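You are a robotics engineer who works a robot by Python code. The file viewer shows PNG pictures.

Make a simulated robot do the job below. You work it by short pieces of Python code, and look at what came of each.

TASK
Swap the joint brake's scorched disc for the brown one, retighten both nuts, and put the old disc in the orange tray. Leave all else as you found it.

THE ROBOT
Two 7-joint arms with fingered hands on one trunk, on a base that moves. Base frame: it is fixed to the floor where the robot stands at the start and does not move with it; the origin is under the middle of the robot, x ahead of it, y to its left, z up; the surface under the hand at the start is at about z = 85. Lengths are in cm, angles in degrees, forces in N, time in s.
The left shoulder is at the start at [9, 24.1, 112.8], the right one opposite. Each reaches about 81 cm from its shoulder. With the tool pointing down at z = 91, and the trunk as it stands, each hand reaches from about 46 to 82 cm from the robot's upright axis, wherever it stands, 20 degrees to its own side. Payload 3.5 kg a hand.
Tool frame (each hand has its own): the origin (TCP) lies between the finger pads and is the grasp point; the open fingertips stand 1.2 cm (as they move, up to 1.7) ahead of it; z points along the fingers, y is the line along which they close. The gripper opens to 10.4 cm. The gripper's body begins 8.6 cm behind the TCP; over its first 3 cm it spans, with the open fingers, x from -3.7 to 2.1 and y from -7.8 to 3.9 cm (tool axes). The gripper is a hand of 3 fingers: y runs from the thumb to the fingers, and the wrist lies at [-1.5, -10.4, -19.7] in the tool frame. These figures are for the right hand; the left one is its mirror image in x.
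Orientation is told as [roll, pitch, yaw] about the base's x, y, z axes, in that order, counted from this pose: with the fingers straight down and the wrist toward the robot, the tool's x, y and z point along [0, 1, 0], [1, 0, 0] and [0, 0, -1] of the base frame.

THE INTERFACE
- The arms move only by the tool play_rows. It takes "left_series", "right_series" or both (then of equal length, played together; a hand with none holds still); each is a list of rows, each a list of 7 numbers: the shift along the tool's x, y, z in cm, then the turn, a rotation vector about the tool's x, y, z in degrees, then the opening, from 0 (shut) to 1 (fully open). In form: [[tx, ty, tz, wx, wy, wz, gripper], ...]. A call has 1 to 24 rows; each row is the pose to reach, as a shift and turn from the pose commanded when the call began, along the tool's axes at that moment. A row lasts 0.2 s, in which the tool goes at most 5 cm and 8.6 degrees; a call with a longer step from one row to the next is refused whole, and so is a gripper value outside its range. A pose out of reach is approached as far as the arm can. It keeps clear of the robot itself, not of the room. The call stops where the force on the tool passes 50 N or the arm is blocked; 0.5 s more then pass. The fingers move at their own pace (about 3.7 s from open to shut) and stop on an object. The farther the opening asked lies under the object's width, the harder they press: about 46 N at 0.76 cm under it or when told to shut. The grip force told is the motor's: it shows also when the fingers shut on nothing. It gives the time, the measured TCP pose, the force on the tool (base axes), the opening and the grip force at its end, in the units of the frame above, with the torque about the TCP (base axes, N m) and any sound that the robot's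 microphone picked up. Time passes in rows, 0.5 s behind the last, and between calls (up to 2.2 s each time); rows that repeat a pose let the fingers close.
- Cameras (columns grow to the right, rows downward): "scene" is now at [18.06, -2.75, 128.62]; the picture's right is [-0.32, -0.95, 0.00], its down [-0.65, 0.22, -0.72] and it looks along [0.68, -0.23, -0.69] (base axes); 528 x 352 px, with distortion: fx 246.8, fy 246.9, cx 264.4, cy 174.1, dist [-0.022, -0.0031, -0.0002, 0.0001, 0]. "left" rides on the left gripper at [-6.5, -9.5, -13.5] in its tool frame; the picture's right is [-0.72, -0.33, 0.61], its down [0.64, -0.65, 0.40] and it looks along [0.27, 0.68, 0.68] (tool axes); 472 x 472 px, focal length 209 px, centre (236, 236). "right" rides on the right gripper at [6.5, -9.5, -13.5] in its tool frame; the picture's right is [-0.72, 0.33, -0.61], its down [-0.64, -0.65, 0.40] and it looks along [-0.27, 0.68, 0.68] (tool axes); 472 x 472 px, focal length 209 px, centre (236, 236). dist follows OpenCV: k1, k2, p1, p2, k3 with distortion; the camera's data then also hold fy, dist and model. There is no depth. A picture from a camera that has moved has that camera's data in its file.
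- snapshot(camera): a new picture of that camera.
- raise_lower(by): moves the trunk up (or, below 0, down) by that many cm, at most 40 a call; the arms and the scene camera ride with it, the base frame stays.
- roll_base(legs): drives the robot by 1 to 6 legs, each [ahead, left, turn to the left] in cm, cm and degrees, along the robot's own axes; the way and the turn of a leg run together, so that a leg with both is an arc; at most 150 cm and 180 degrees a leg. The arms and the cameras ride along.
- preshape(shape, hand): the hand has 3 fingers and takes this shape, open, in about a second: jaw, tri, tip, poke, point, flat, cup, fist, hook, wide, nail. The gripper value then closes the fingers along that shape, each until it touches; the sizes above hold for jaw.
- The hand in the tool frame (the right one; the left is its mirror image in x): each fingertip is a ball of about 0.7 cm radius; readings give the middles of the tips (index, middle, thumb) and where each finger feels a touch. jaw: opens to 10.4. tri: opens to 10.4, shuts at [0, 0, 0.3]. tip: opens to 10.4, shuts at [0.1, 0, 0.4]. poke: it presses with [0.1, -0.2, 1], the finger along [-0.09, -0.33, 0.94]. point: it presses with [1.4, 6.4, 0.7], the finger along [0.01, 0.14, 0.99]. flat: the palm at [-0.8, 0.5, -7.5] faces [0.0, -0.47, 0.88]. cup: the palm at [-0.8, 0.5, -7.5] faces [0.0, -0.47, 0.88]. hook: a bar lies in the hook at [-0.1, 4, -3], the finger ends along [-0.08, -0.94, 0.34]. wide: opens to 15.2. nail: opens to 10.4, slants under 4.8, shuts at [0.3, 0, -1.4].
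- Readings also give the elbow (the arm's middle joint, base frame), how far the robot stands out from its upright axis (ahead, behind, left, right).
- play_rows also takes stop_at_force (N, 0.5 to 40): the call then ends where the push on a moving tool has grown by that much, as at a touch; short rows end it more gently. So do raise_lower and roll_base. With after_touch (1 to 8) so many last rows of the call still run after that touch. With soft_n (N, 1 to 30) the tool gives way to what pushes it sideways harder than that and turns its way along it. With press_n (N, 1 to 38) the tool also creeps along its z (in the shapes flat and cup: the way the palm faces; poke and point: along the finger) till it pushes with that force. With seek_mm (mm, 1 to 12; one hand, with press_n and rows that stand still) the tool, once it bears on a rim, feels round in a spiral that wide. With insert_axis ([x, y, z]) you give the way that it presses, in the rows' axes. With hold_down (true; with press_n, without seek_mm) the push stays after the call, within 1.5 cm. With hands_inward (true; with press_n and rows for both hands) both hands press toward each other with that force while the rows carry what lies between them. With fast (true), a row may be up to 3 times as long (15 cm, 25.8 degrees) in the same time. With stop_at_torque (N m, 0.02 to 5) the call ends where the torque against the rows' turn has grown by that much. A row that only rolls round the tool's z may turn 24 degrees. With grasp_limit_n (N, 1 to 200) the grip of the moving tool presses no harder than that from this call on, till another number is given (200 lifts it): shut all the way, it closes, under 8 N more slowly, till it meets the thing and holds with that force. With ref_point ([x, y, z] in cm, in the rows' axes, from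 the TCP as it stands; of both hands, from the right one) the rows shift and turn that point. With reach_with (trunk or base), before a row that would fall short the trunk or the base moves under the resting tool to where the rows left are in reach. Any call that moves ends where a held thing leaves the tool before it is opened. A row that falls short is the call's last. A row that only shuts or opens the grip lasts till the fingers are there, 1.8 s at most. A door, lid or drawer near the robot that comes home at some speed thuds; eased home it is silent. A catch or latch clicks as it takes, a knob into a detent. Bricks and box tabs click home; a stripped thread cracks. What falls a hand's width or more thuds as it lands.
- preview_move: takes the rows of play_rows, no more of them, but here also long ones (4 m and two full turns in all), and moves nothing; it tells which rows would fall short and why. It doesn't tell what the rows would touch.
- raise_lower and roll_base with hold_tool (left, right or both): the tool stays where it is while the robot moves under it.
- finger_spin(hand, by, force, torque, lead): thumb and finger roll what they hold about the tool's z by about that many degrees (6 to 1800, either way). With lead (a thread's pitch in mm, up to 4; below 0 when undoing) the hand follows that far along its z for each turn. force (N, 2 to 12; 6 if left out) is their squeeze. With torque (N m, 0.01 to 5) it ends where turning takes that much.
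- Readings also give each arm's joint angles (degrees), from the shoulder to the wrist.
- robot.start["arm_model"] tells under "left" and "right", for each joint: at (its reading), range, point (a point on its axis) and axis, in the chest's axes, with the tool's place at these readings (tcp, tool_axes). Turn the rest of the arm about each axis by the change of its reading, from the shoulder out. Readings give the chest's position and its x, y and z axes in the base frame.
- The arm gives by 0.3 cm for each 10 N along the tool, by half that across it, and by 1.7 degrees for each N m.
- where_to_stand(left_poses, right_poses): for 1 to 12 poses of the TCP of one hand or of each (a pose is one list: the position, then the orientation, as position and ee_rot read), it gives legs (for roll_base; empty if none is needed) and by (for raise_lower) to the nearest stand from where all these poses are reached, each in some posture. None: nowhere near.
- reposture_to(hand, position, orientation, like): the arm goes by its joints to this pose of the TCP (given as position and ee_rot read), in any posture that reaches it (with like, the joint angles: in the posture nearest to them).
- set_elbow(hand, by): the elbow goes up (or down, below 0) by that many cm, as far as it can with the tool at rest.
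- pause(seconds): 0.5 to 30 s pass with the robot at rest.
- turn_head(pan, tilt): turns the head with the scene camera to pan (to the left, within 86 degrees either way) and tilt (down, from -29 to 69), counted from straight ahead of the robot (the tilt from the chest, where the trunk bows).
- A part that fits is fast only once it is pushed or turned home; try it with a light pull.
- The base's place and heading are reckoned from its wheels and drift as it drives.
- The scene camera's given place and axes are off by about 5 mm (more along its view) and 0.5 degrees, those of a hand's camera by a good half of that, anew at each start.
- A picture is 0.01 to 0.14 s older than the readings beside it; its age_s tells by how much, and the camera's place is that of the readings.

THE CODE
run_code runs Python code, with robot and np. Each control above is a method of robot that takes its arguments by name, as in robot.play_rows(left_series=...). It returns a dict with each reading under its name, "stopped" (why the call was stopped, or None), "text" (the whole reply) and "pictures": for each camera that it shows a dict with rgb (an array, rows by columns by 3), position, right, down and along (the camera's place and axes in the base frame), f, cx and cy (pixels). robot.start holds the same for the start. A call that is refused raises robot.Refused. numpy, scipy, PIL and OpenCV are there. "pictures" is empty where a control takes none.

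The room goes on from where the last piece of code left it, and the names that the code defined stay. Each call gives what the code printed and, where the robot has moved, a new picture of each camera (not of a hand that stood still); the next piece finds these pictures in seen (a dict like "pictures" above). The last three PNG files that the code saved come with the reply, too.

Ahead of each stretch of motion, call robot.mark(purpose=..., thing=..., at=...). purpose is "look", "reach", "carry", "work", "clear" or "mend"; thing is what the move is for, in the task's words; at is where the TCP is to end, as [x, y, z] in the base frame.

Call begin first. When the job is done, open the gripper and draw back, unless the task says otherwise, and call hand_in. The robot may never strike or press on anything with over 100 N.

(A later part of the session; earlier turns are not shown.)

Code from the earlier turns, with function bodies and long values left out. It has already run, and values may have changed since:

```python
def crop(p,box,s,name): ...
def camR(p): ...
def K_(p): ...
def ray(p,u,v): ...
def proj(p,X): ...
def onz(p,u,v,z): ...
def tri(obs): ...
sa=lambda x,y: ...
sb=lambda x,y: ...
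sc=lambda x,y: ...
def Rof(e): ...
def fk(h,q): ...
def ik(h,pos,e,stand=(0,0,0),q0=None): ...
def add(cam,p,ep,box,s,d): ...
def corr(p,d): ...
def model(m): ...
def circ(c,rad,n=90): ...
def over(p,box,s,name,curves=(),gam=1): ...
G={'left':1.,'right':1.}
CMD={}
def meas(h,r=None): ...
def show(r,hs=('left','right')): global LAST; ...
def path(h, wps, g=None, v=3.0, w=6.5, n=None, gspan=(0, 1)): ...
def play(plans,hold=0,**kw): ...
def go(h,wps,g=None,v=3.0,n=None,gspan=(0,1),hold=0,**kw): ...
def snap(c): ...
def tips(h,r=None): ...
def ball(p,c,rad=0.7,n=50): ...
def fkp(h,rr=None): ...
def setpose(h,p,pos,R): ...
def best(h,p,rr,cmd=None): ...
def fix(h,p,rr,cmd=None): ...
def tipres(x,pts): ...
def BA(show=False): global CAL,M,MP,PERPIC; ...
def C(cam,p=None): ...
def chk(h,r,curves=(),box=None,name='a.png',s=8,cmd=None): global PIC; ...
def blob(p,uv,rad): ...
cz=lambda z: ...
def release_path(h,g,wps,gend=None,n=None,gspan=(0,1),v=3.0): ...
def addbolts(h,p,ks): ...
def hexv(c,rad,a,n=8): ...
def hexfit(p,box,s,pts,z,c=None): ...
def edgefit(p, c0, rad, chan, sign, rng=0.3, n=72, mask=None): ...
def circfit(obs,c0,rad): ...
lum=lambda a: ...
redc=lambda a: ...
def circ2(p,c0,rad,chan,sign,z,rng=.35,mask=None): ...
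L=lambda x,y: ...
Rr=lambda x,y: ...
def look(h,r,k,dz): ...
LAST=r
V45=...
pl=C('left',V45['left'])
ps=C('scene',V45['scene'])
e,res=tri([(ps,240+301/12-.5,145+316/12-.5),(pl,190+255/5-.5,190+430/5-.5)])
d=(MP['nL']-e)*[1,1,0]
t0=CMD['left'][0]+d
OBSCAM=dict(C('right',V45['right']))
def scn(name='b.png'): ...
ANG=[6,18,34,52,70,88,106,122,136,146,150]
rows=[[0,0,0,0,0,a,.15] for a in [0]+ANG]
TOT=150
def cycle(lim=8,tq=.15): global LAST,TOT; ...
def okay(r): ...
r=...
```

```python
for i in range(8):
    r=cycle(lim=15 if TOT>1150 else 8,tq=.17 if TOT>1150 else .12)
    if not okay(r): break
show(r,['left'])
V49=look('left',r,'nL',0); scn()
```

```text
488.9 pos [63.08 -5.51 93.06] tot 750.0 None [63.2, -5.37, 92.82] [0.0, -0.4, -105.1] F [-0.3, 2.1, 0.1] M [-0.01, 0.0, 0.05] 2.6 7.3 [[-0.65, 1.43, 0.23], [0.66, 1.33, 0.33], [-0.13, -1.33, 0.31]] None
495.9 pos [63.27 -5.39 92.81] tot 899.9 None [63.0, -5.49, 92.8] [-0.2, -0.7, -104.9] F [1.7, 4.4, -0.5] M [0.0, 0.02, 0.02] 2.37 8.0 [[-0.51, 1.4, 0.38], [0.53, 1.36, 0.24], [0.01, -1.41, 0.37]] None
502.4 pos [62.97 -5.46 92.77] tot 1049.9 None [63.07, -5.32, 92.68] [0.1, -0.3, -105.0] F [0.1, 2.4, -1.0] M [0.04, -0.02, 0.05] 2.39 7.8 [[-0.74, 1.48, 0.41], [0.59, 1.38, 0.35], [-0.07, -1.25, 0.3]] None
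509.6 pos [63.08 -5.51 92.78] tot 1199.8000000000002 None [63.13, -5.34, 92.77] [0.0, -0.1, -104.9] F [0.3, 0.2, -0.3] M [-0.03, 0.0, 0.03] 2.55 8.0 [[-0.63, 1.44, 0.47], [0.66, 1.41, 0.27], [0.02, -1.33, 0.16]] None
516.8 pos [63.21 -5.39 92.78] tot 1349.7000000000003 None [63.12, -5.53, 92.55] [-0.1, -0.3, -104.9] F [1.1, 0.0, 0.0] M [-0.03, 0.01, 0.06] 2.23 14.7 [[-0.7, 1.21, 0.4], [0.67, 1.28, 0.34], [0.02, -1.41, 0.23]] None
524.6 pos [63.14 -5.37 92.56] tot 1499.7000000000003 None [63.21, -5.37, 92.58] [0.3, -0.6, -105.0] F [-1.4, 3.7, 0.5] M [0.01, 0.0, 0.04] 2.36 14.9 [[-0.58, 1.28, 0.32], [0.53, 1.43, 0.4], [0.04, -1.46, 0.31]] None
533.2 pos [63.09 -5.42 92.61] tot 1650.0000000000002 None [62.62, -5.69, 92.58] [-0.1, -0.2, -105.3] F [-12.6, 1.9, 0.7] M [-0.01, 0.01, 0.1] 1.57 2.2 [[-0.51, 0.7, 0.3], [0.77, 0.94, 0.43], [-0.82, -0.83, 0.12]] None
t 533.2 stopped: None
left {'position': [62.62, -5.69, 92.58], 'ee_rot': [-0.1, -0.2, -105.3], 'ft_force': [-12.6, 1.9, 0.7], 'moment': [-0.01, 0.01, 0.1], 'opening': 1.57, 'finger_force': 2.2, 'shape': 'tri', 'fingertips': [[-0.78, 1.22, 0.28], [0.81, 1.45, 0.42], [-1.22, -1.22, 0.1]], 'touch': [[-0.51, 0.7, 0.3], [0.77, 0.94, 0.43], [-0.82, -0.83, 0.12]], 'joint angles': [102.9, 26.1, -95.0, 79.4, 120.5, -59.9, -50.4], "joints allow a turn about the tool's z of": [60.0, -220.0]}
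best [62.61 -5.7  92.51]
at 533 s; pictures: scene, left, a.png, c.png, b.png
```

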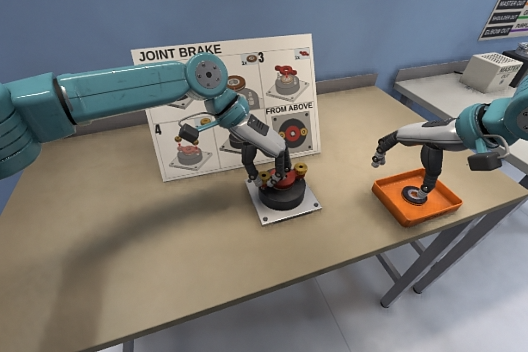

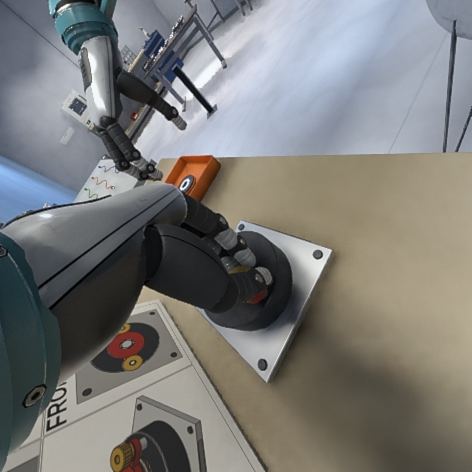

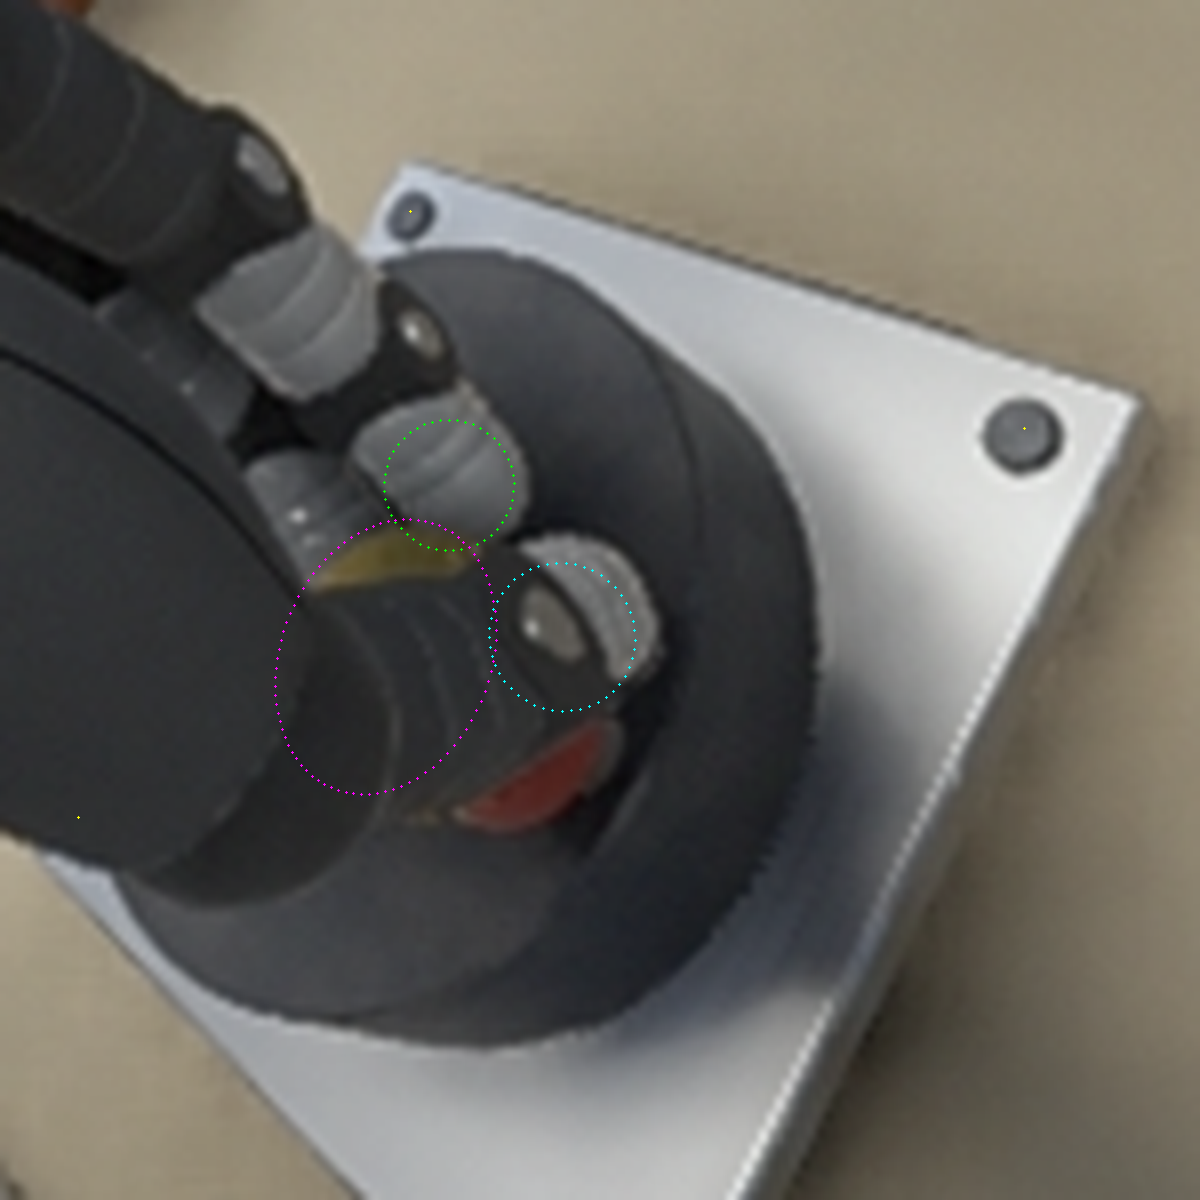

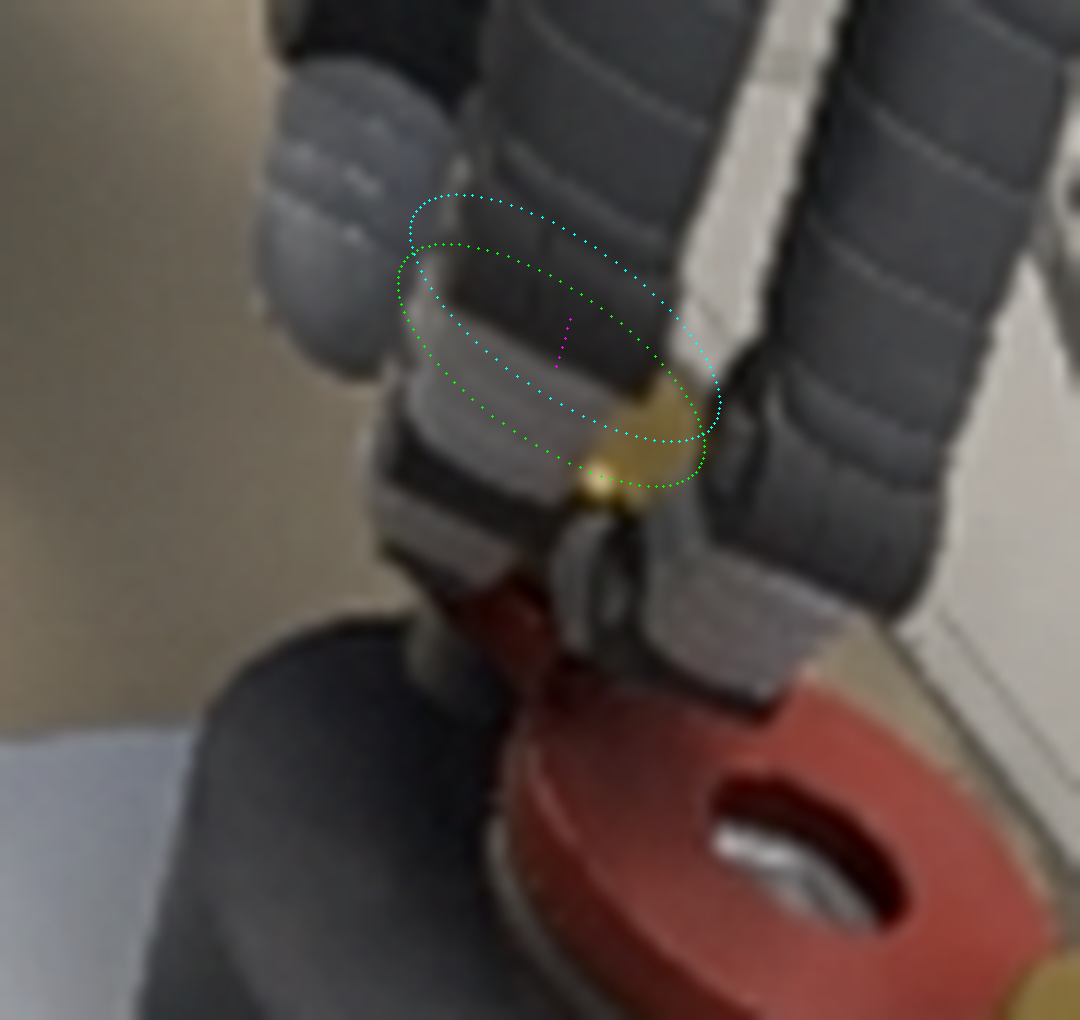

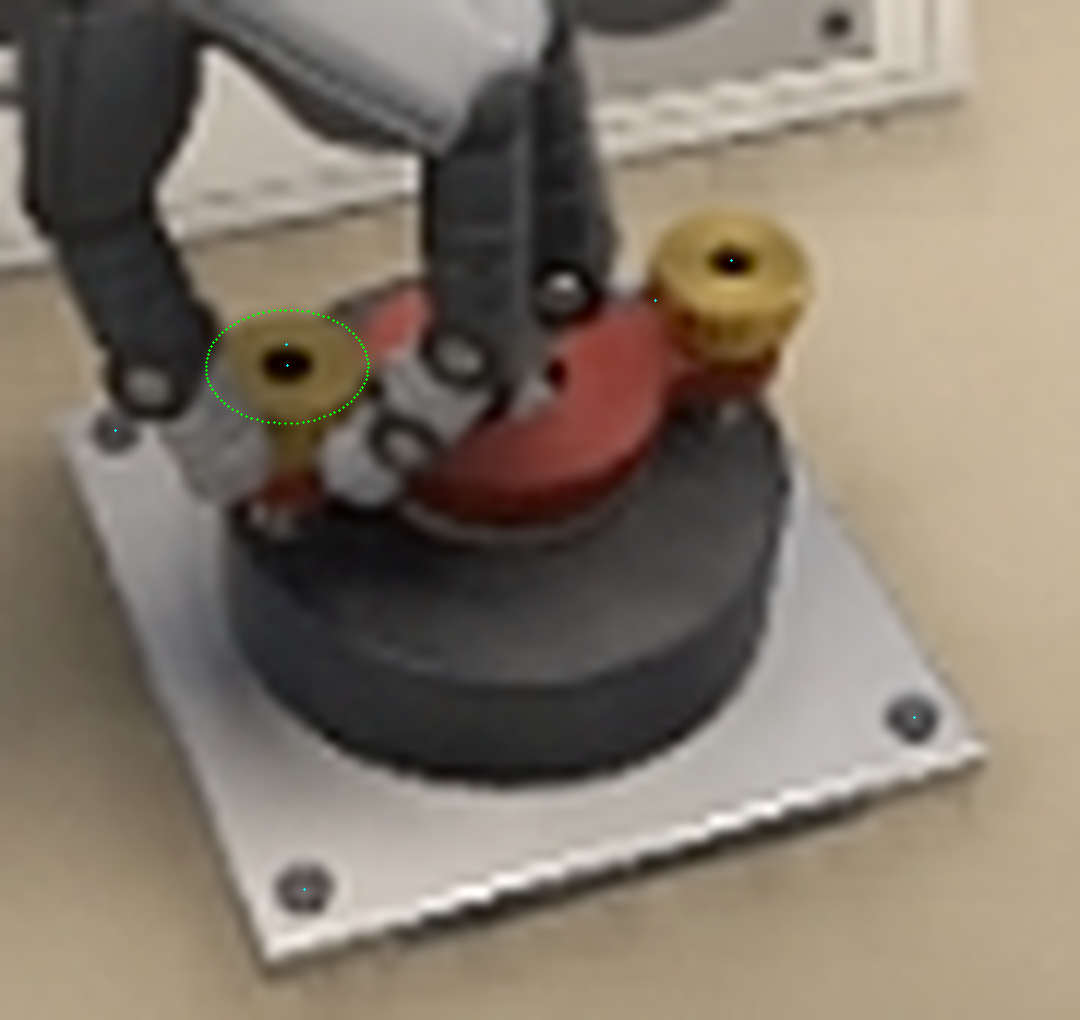

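```python
CMD['left']=(np.array([63.12,-5.42,92.55]),Rof([-.1,-.2,-105.2])); G['left']=.15
robot.mark(purpose='mend',thing='left nut',at=[63.12,-5.42,92.55])
Rc=CMD['left'][1]; a=[float(v) for v in Rc.T@[-.6,-.25,0]]
rows=[a+[0,0,0,.3],a+[0,0,0,.45],[a[0]*.6,a[1]*.6,0,0,0,-6,.45],[a[0]*.3,a[1]*.3,0,0,0,-14,.45],[0,0,0,0,0,-22,.45],[0,0,0,0,0,-30,.45]]
r=robot.play_rows(left_series=rows); show(r,['left'])
V50=look('left',r,'nL',0)
```

```text
t 535.6 stopped: None
left {'position': [63.09, -5.44, 92.62], 'ee_rot': [-0.1, -0.3, -75.1], 'ft_force': [0.2, 0.3, -0.4], 'moment': [0.03, 0.05, 0.02], 'opening': 4.74, 'finger_force': 0.1, 'shape': 'tri', 'fingertips': [[-0.89, 3.01, 0.41], [0.89, 3.02, 0.43], [-0.04, -3.2, 0.26]], 'joint angles': [112.3, 30.8, -107.4, 95.5, 101.0, -40.5, -3.6], "joints allow a turn about the tool's z of": [90.0, -190.0]}
best [63.12 -5.47 92.59]
at 536 s; pictures: scene, left, a.png, c.png
```

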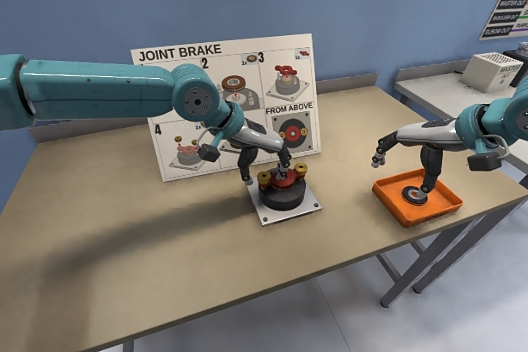

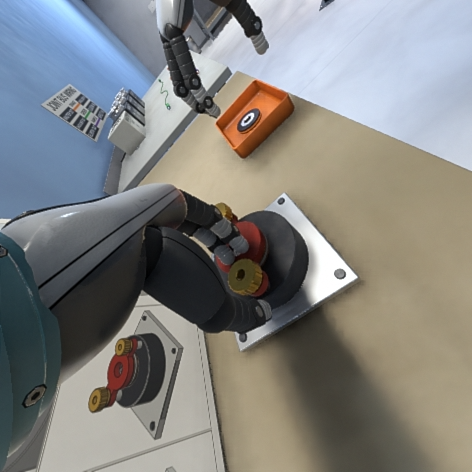

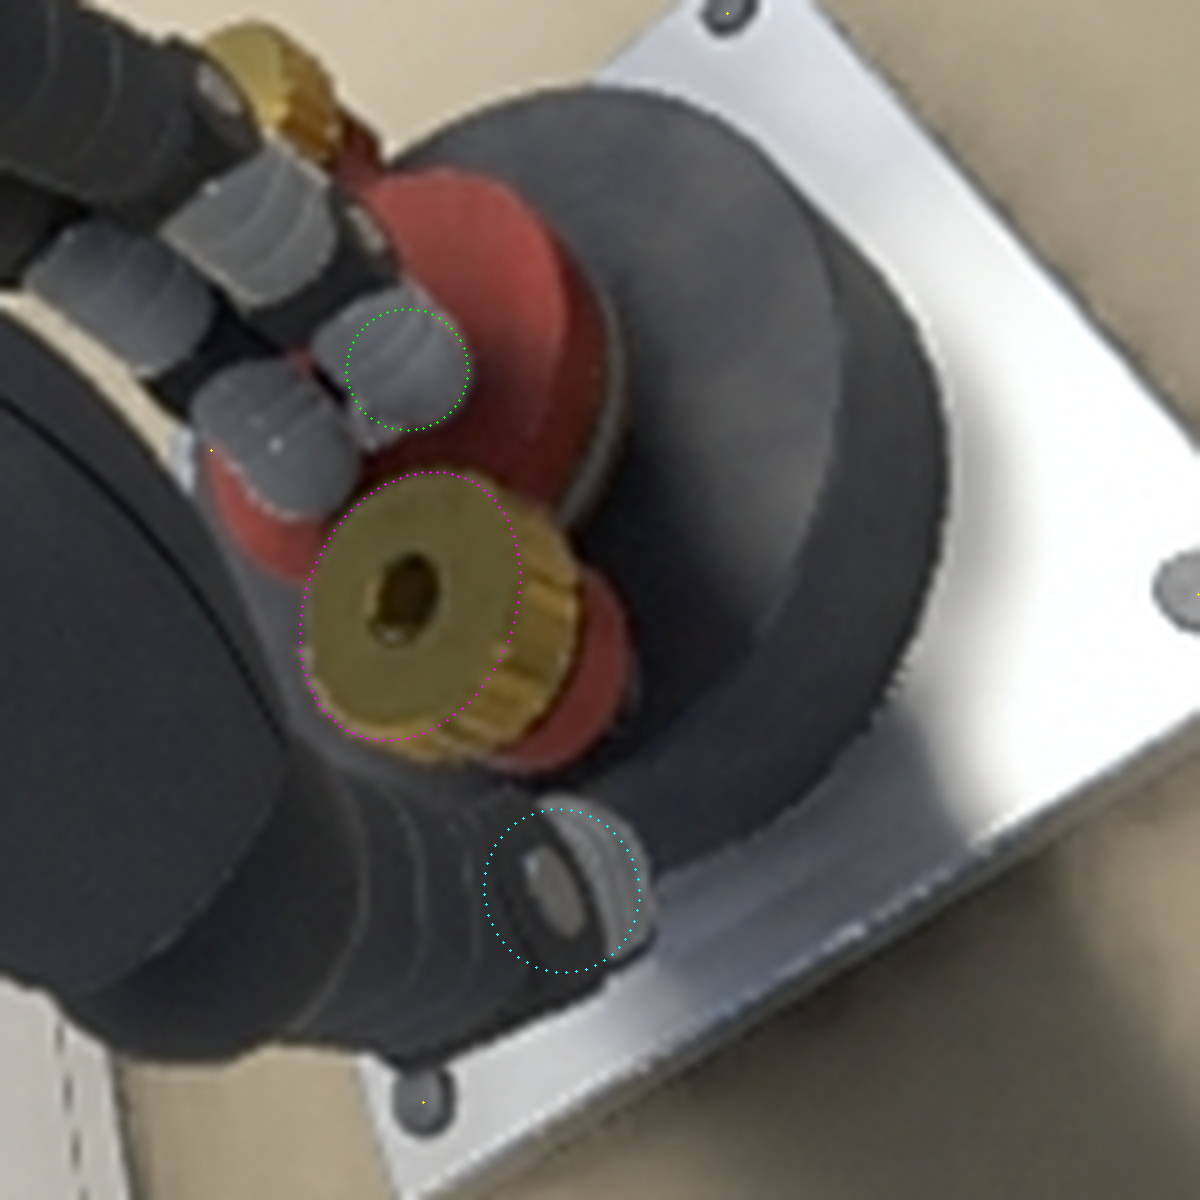

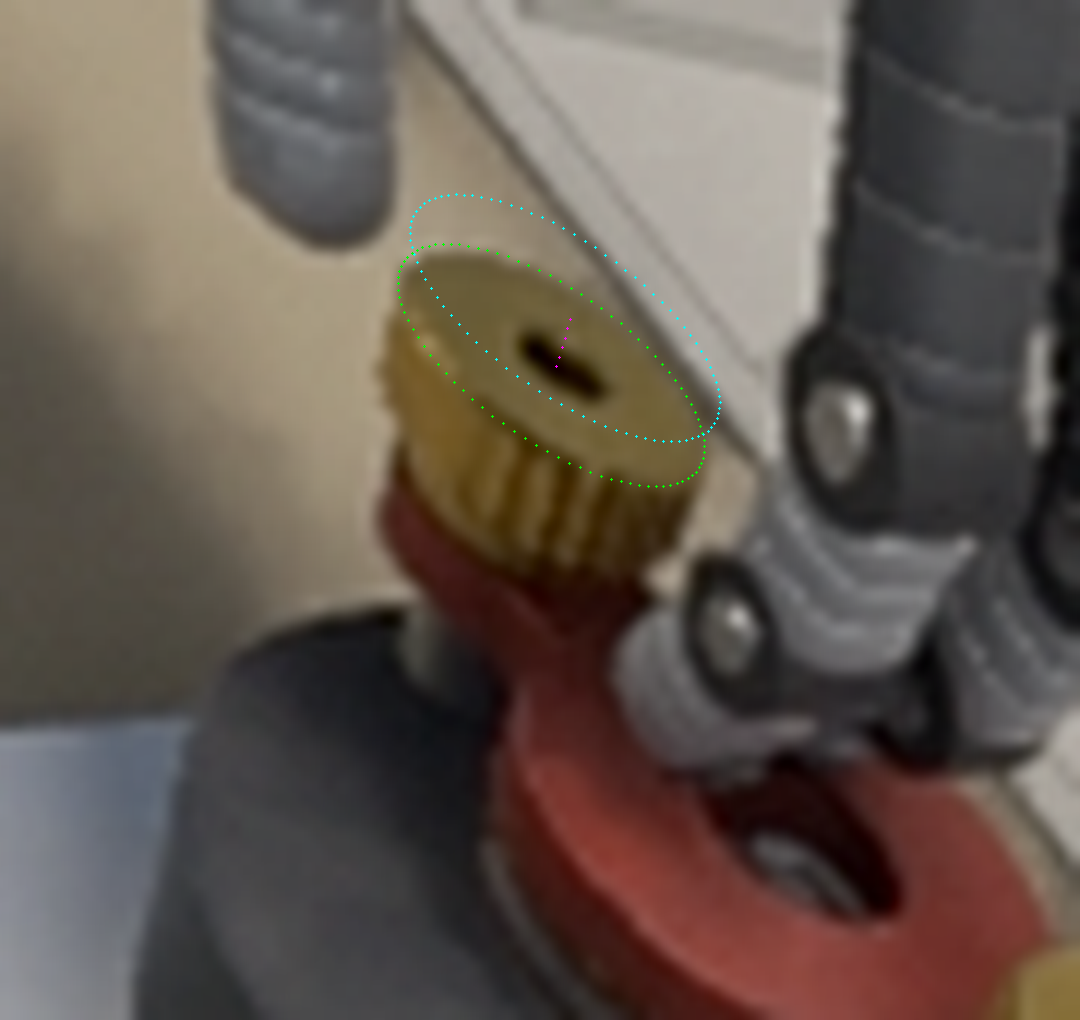

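```python
robot.mark(purpose='work',thing='left nut',at=[63.12,-5.45,92.55])
r=robot.play_rows(left_series=[[0,-.05,0.04,0,0,0,.15]]*3,grasp_limit_n=15); show(r,['left'])
A=snap('right')
if all(t is not None for t in r['left_touch']):
    rows=[[0.1*a/24,0,0,0,0,a,.15] for a in np.arange(1,9)*3.]
    r=robot.play_rows(left_series=rows,stop_at_torque=.2); show(r,['left'])
V51=look('left',r,'nL',0)
po=dict(OBSCAM); u,v=map(int,proj(po,MP['nL'])[0]); po['rgb']=A['rgb']; over(po,(u-45,v-30,u+45,v+55),12,'b.png',gam=.8)
```

```text
t 537.1 stopped: None
left {'position': [63.08, -5.45, 92.57], 'ee_rot': [-0.1, -0.3, -75.2], 'ft_force': [0.9, 0.0, 1.3], 'mean force': [0.18, -0.15, 1.34], 'moment': [-0.03, -0.04, 0.01], 'opening': 2.33, 'finger_force': 15.7, 'shape': 'tri', 'fingertips': [[-0.88, 1.71, 0.44], [0.94, 1.55, 0.32], [-0.06, -1.96, 0.24]], 'touch': [[-0.65, 1.29, 0.43], [0.62, 1.19, 0.37], [0.01, -1.54, 0.22]], 'joint angles': [112.1, 30.8, -107.3, 95.5, 101.1, -40.5, -3.9], "joints allow a turn about the tool's z of": [90.0, -190.0]}
t 540.0 stopped: stopped in row 7 (left hand): the torque grew by the amount asked; the commanded pose is now the measured one
left {'position': [63.31, -5.47, 92.52], 'ee_rot': [0.1, -0.5, -93.9], 'ft_force': [0.0, 0.3, 1.2], 'moment': [-0.03, -0.02, 0.21], 'opening': 2.32, 'finger_force': 14.4, 'shape': 'tri', 'fingertips': [[-0.88, 1.71, 0.44], [0.9, 1.48, 0.31], [-0.07, -2.04, 0.17]], 'touch': [[-0.69, 1.49, 0.48], [0.59, 1.23, 0.32], [-0.1, -1.41, 0.22]], 'joint angles': [105.1, 28.9, -98.4, 85.0, 115.4, -51.8, -36.4], "joints allow a turn about the tool's z of": [70.0, -200.0]}
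stopped in row 7 (left hand) : the torque grew by the amount asked; the commanded pose is now the measured one
best [63.32 -5.5  92.45]
at 540 s; pictures: scene, left, a.png, c.png, b.png
```

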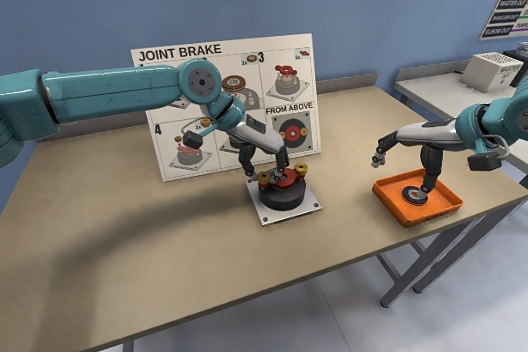

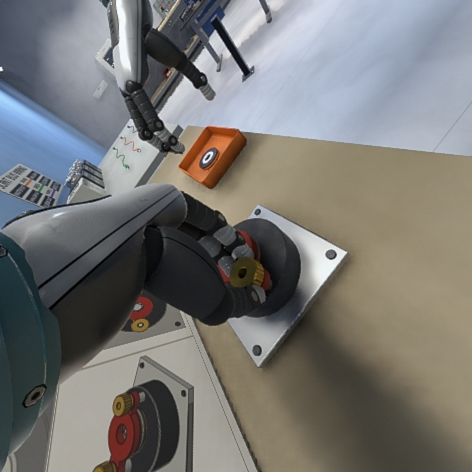

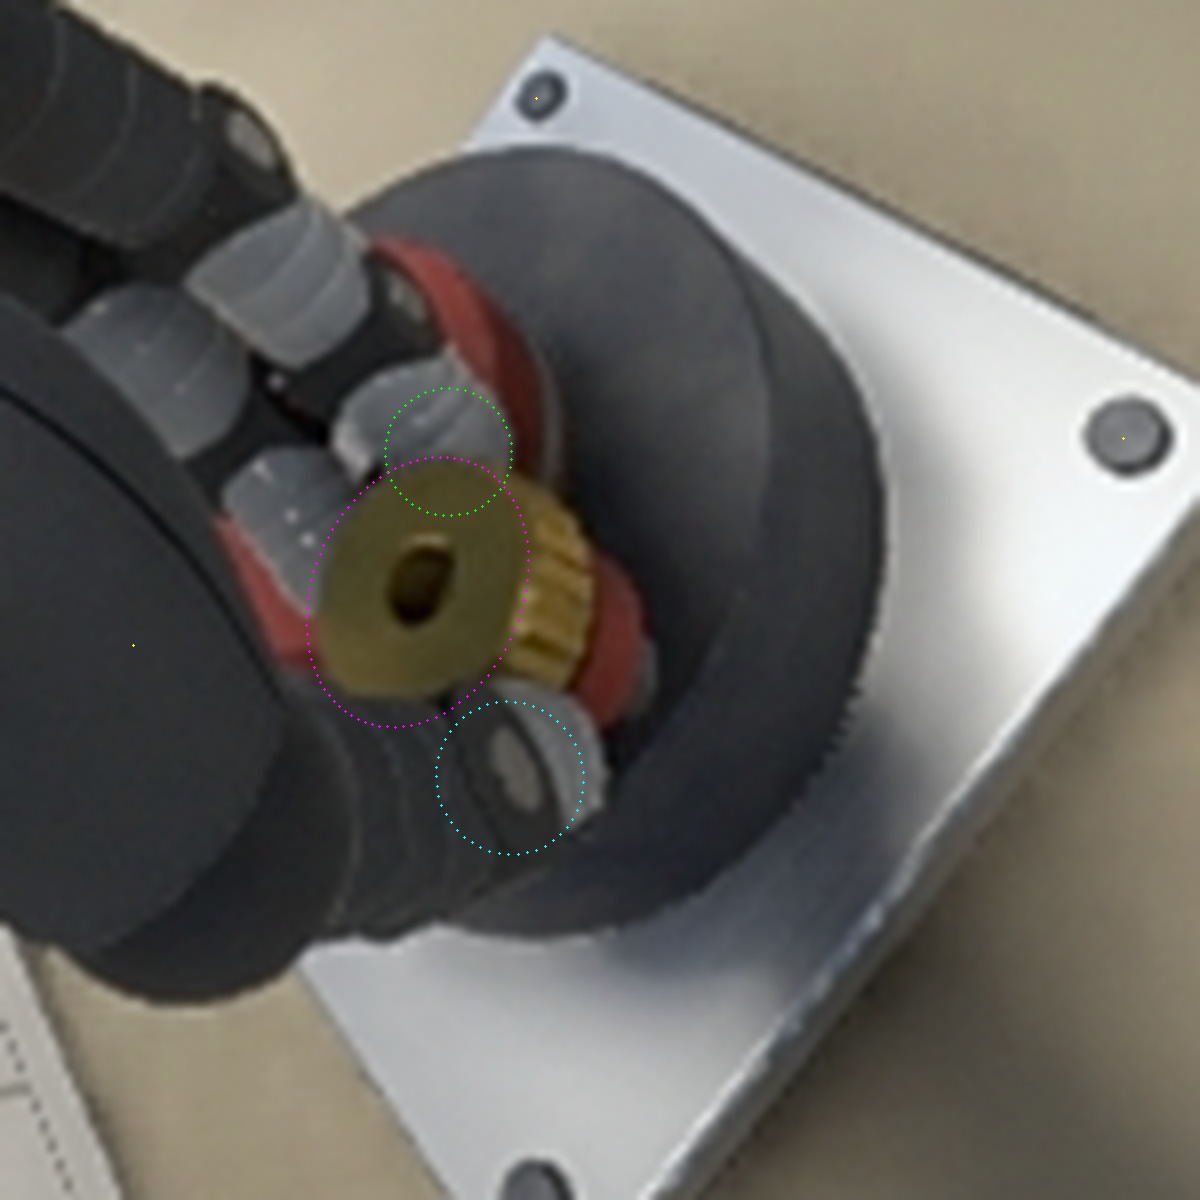

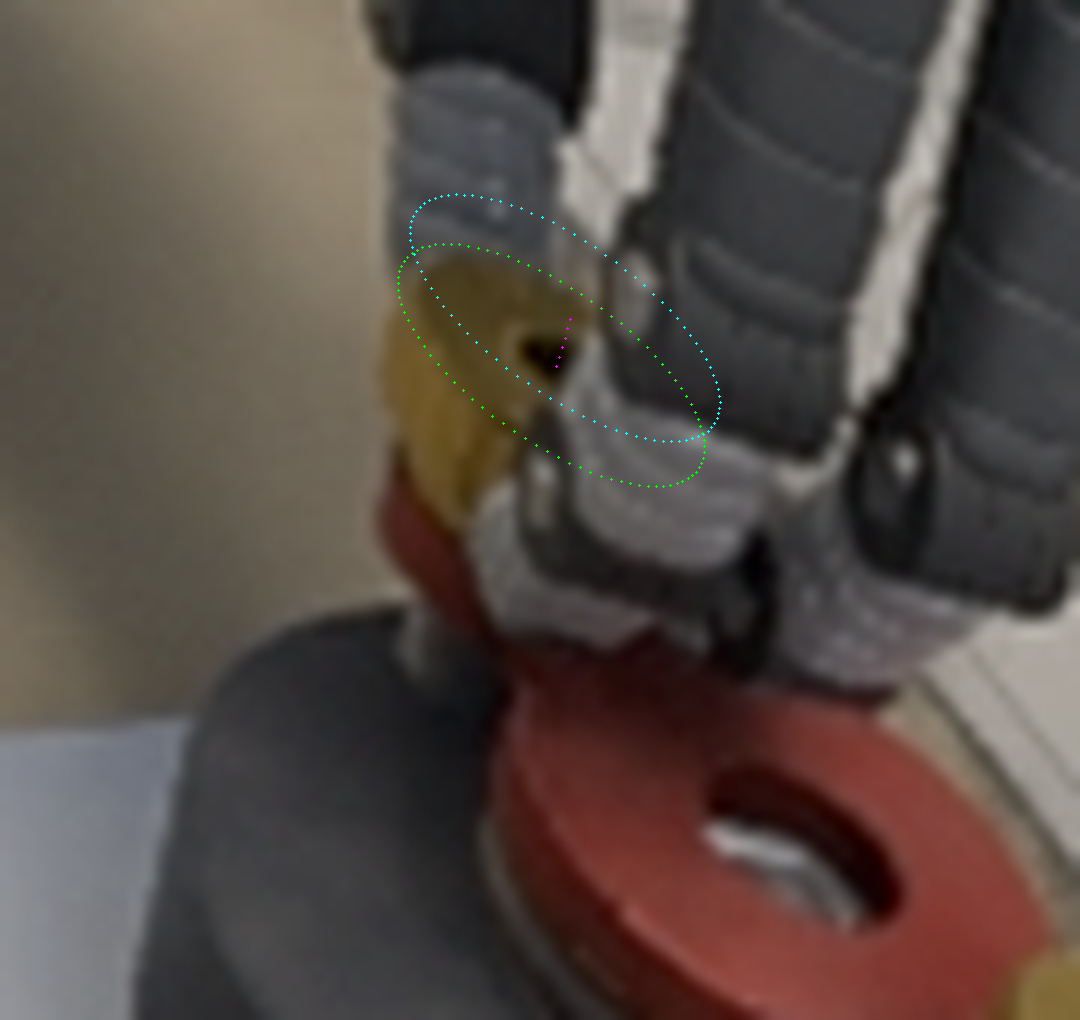

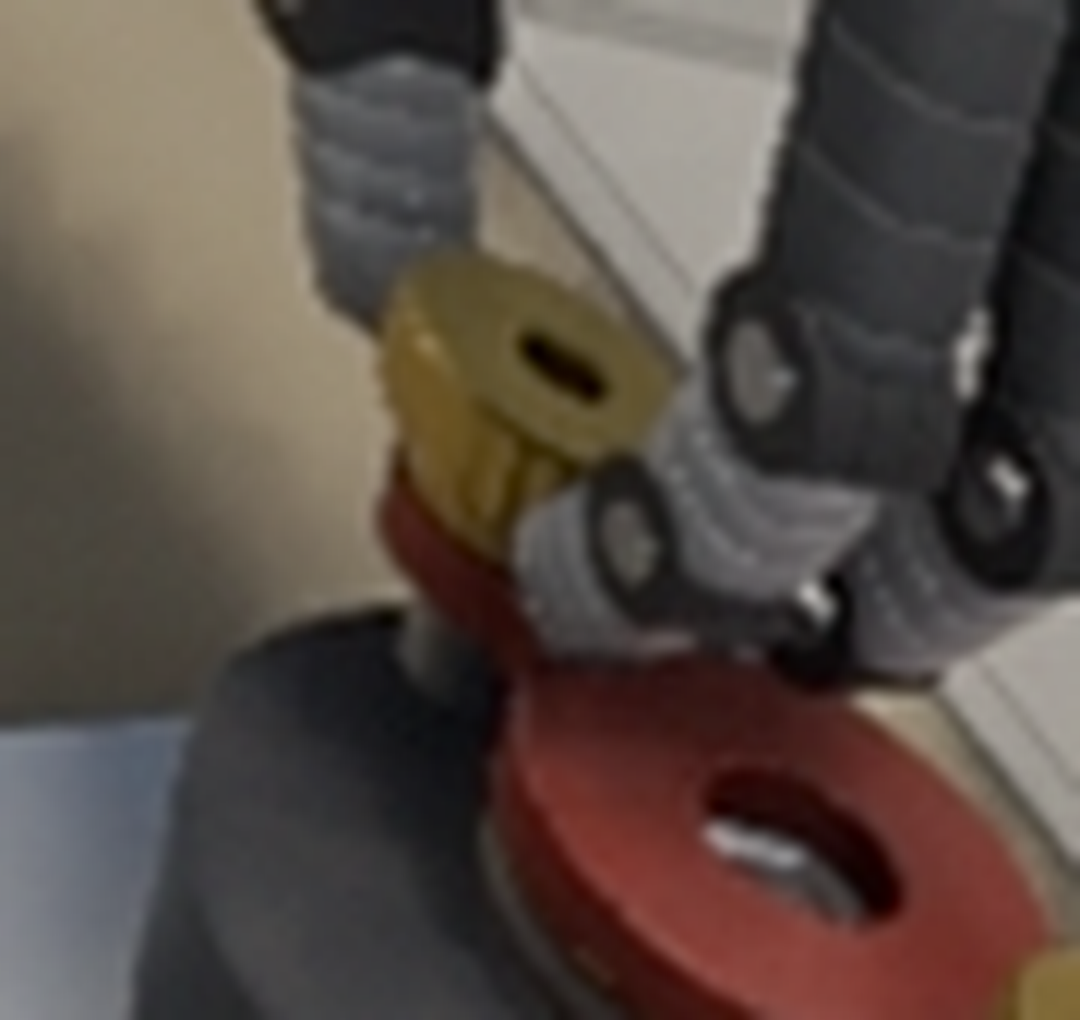

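```python
CMD['left']=(V51['left']['fixed'][0],meas('left')[1])
robot.mark(purpose='clear',thing='left nut',at=[59,10,101])
r=play({'left':release_path('left',.5,[(CMD['left'][0]+[0,0,3.2],[0,0,-90]),([59,10,101],[0,0,-20])],gend=1.,n=15,gspan=(.25,1))})
VF={'left':fix('left',snap('left'),r),'right':fix('right',snap('right'),r)}
cs=[circ(MP['nL'],1.4),circ(MP['nR'],1.4),circ(MP['red'],2.8),np.array([MP[k] for k in ('FL','FR','NL','NR')])]
po=dict(OBSCAM); po['rgb']=VF['right']['rgb']; over(po,(50,55,210,210),7,'a.png',cs,gam=.7)
p=C('left',VF['left']); u,v=map(int,proj(p,cz(89))[0]); over(p,(u-85,v-80,min(472,u+85),v+85),7,'c.png',cs,gam=.8); scn()
```

```text
t 544.8 stopped: None
left {'position': [58.97, 10.08, 100.96], 'ee_rot': [0.0, -0.2, -20.1], 'ft_force': [0.4, 0.3, -0.2], 'moment': [0.04, 0.03, 0.03], 'opening': 10.35, 'finger_force': 0.0, 'shape': 'tri', 'fingertips': [[-0.89, 5.82, 0.28], [0.83, 5.86, 0.46], [-0.01, -5.96, 0.18]], 'joint angles': [141.0, 53.6, -118.5, 131.1, 74.8, -63.5, 71.6], "joints allow a turn about the tool's z of": [220.0, -140.0]}
at 545 s; pictures: scene, left, a.png, c.png, b.png
```

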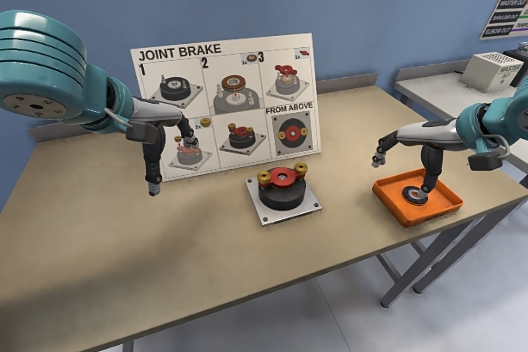

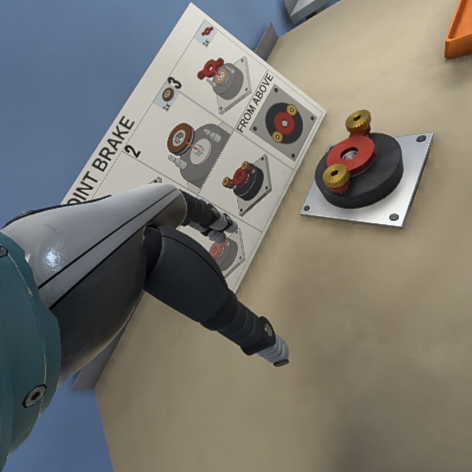

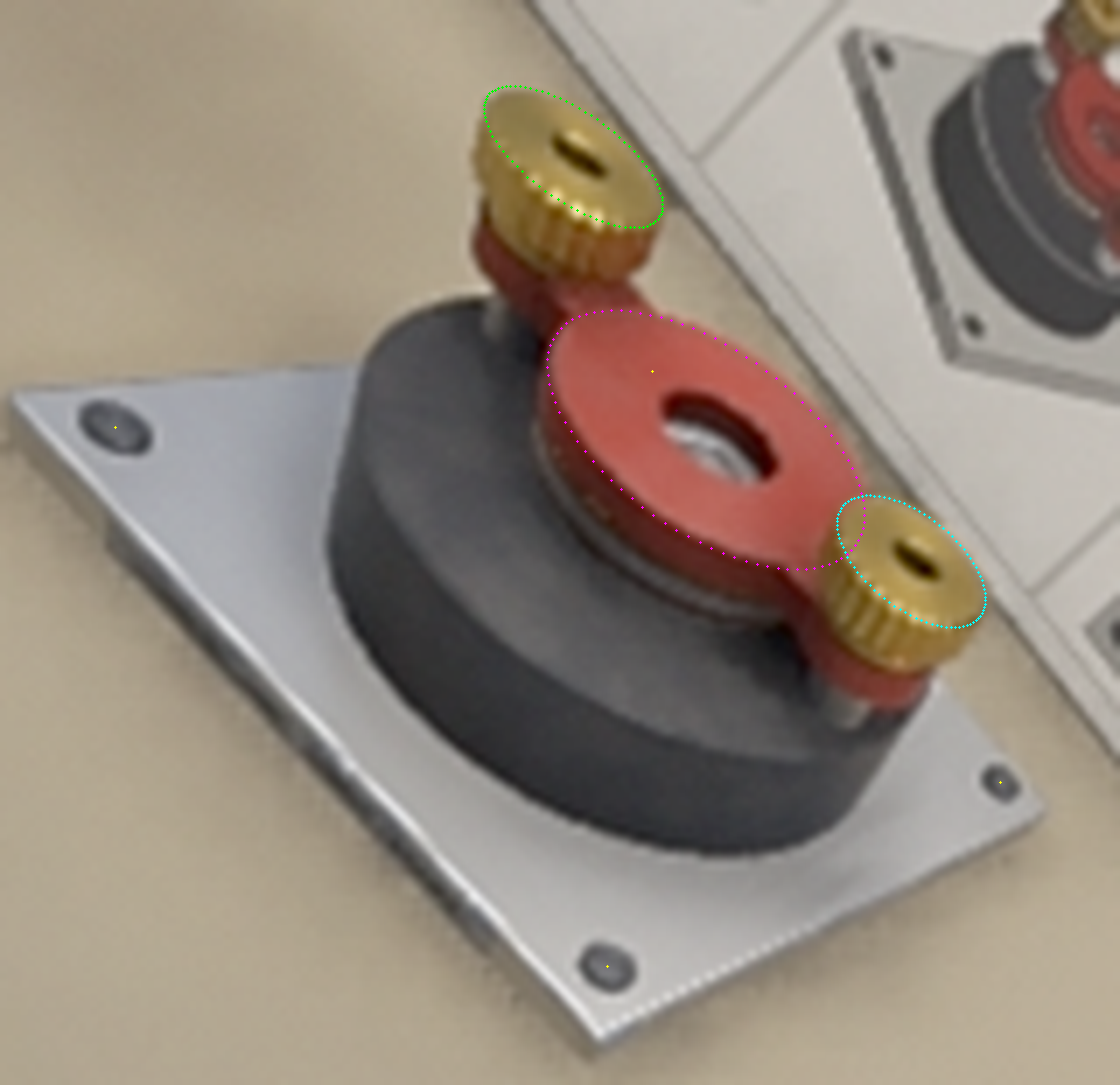

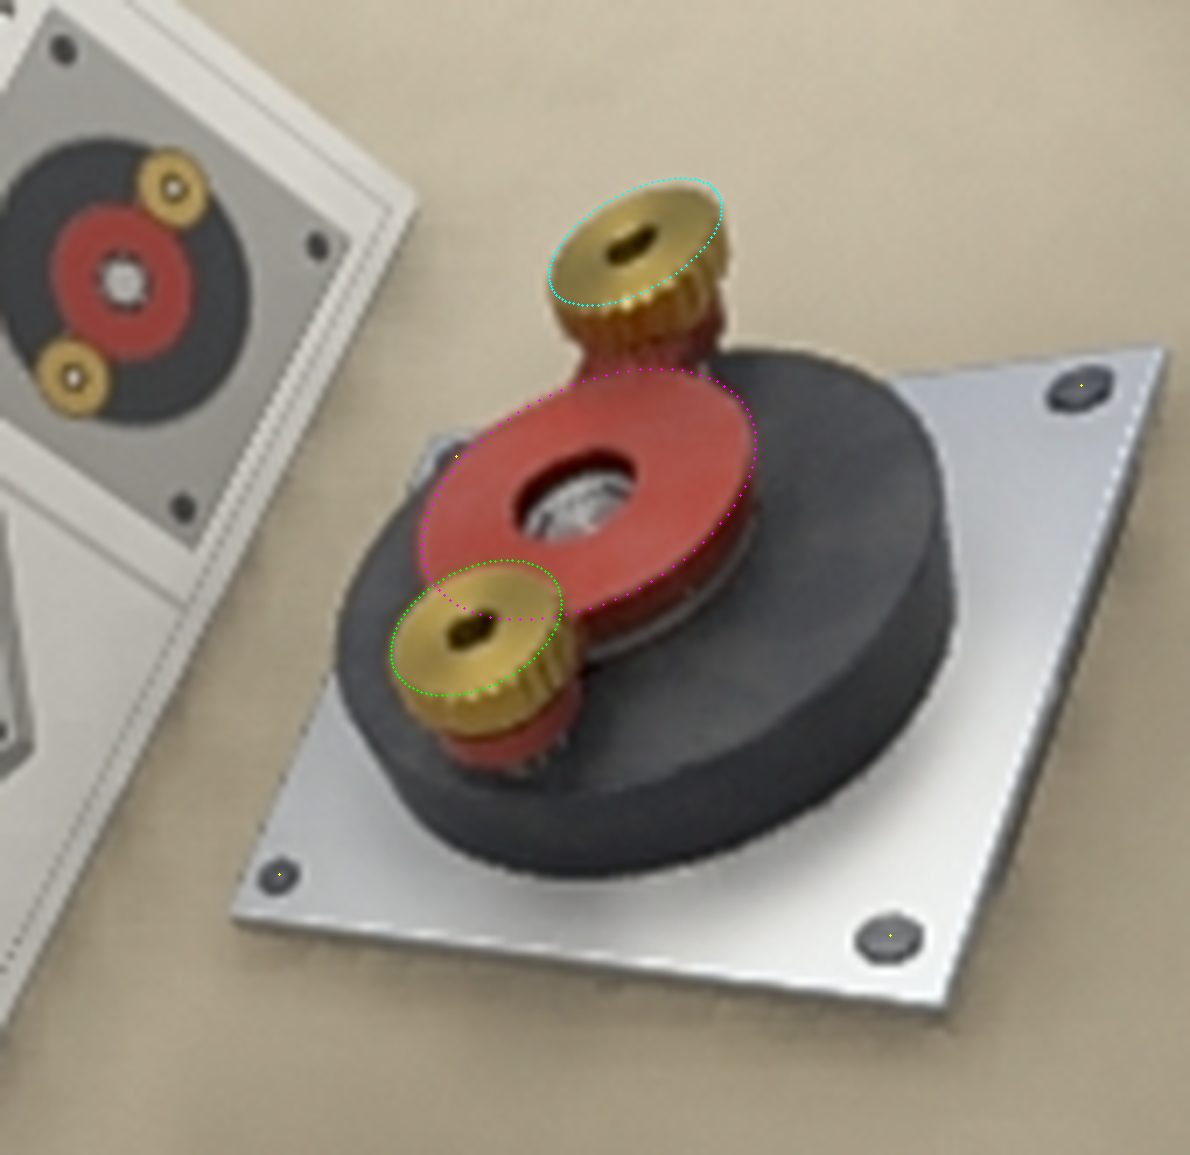

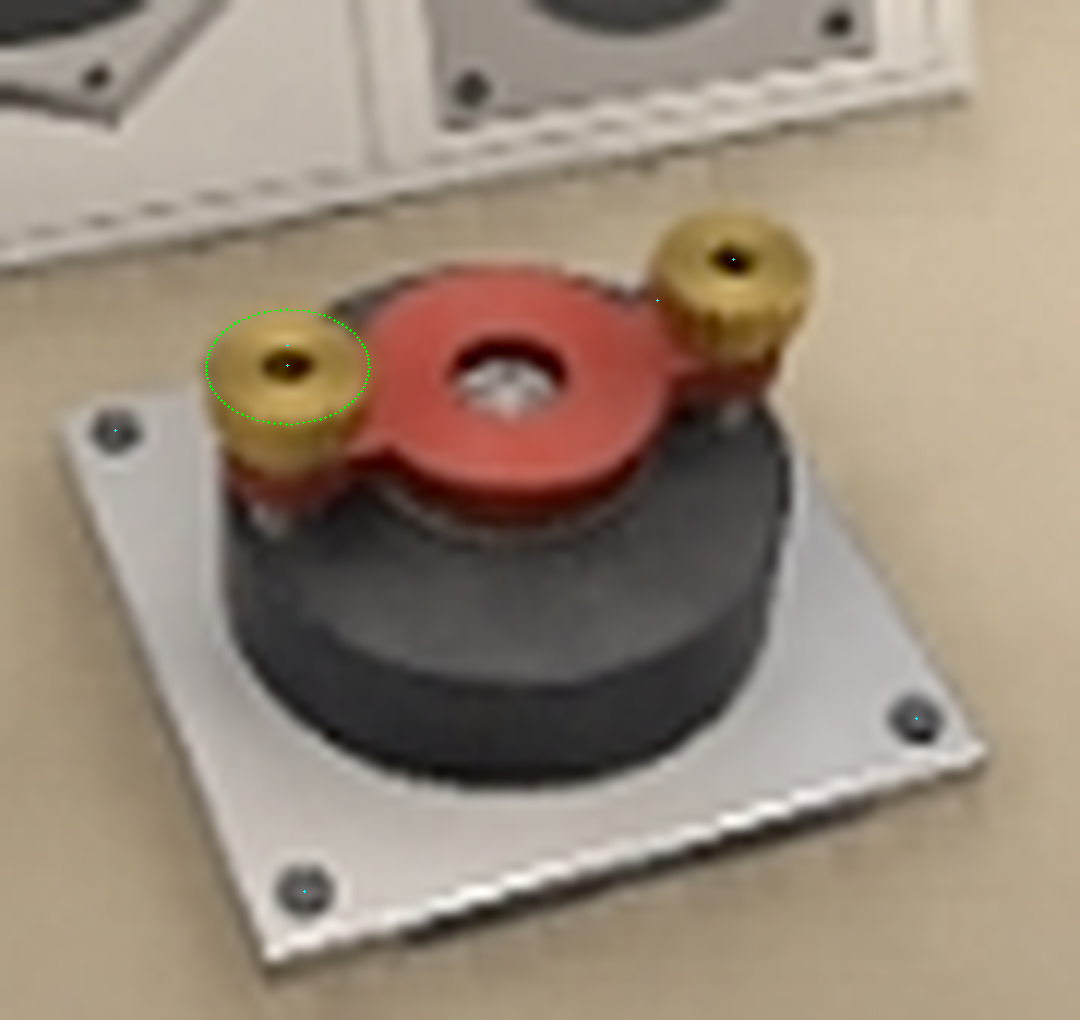

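Request:
hand_in()

```text
Handed in.
```

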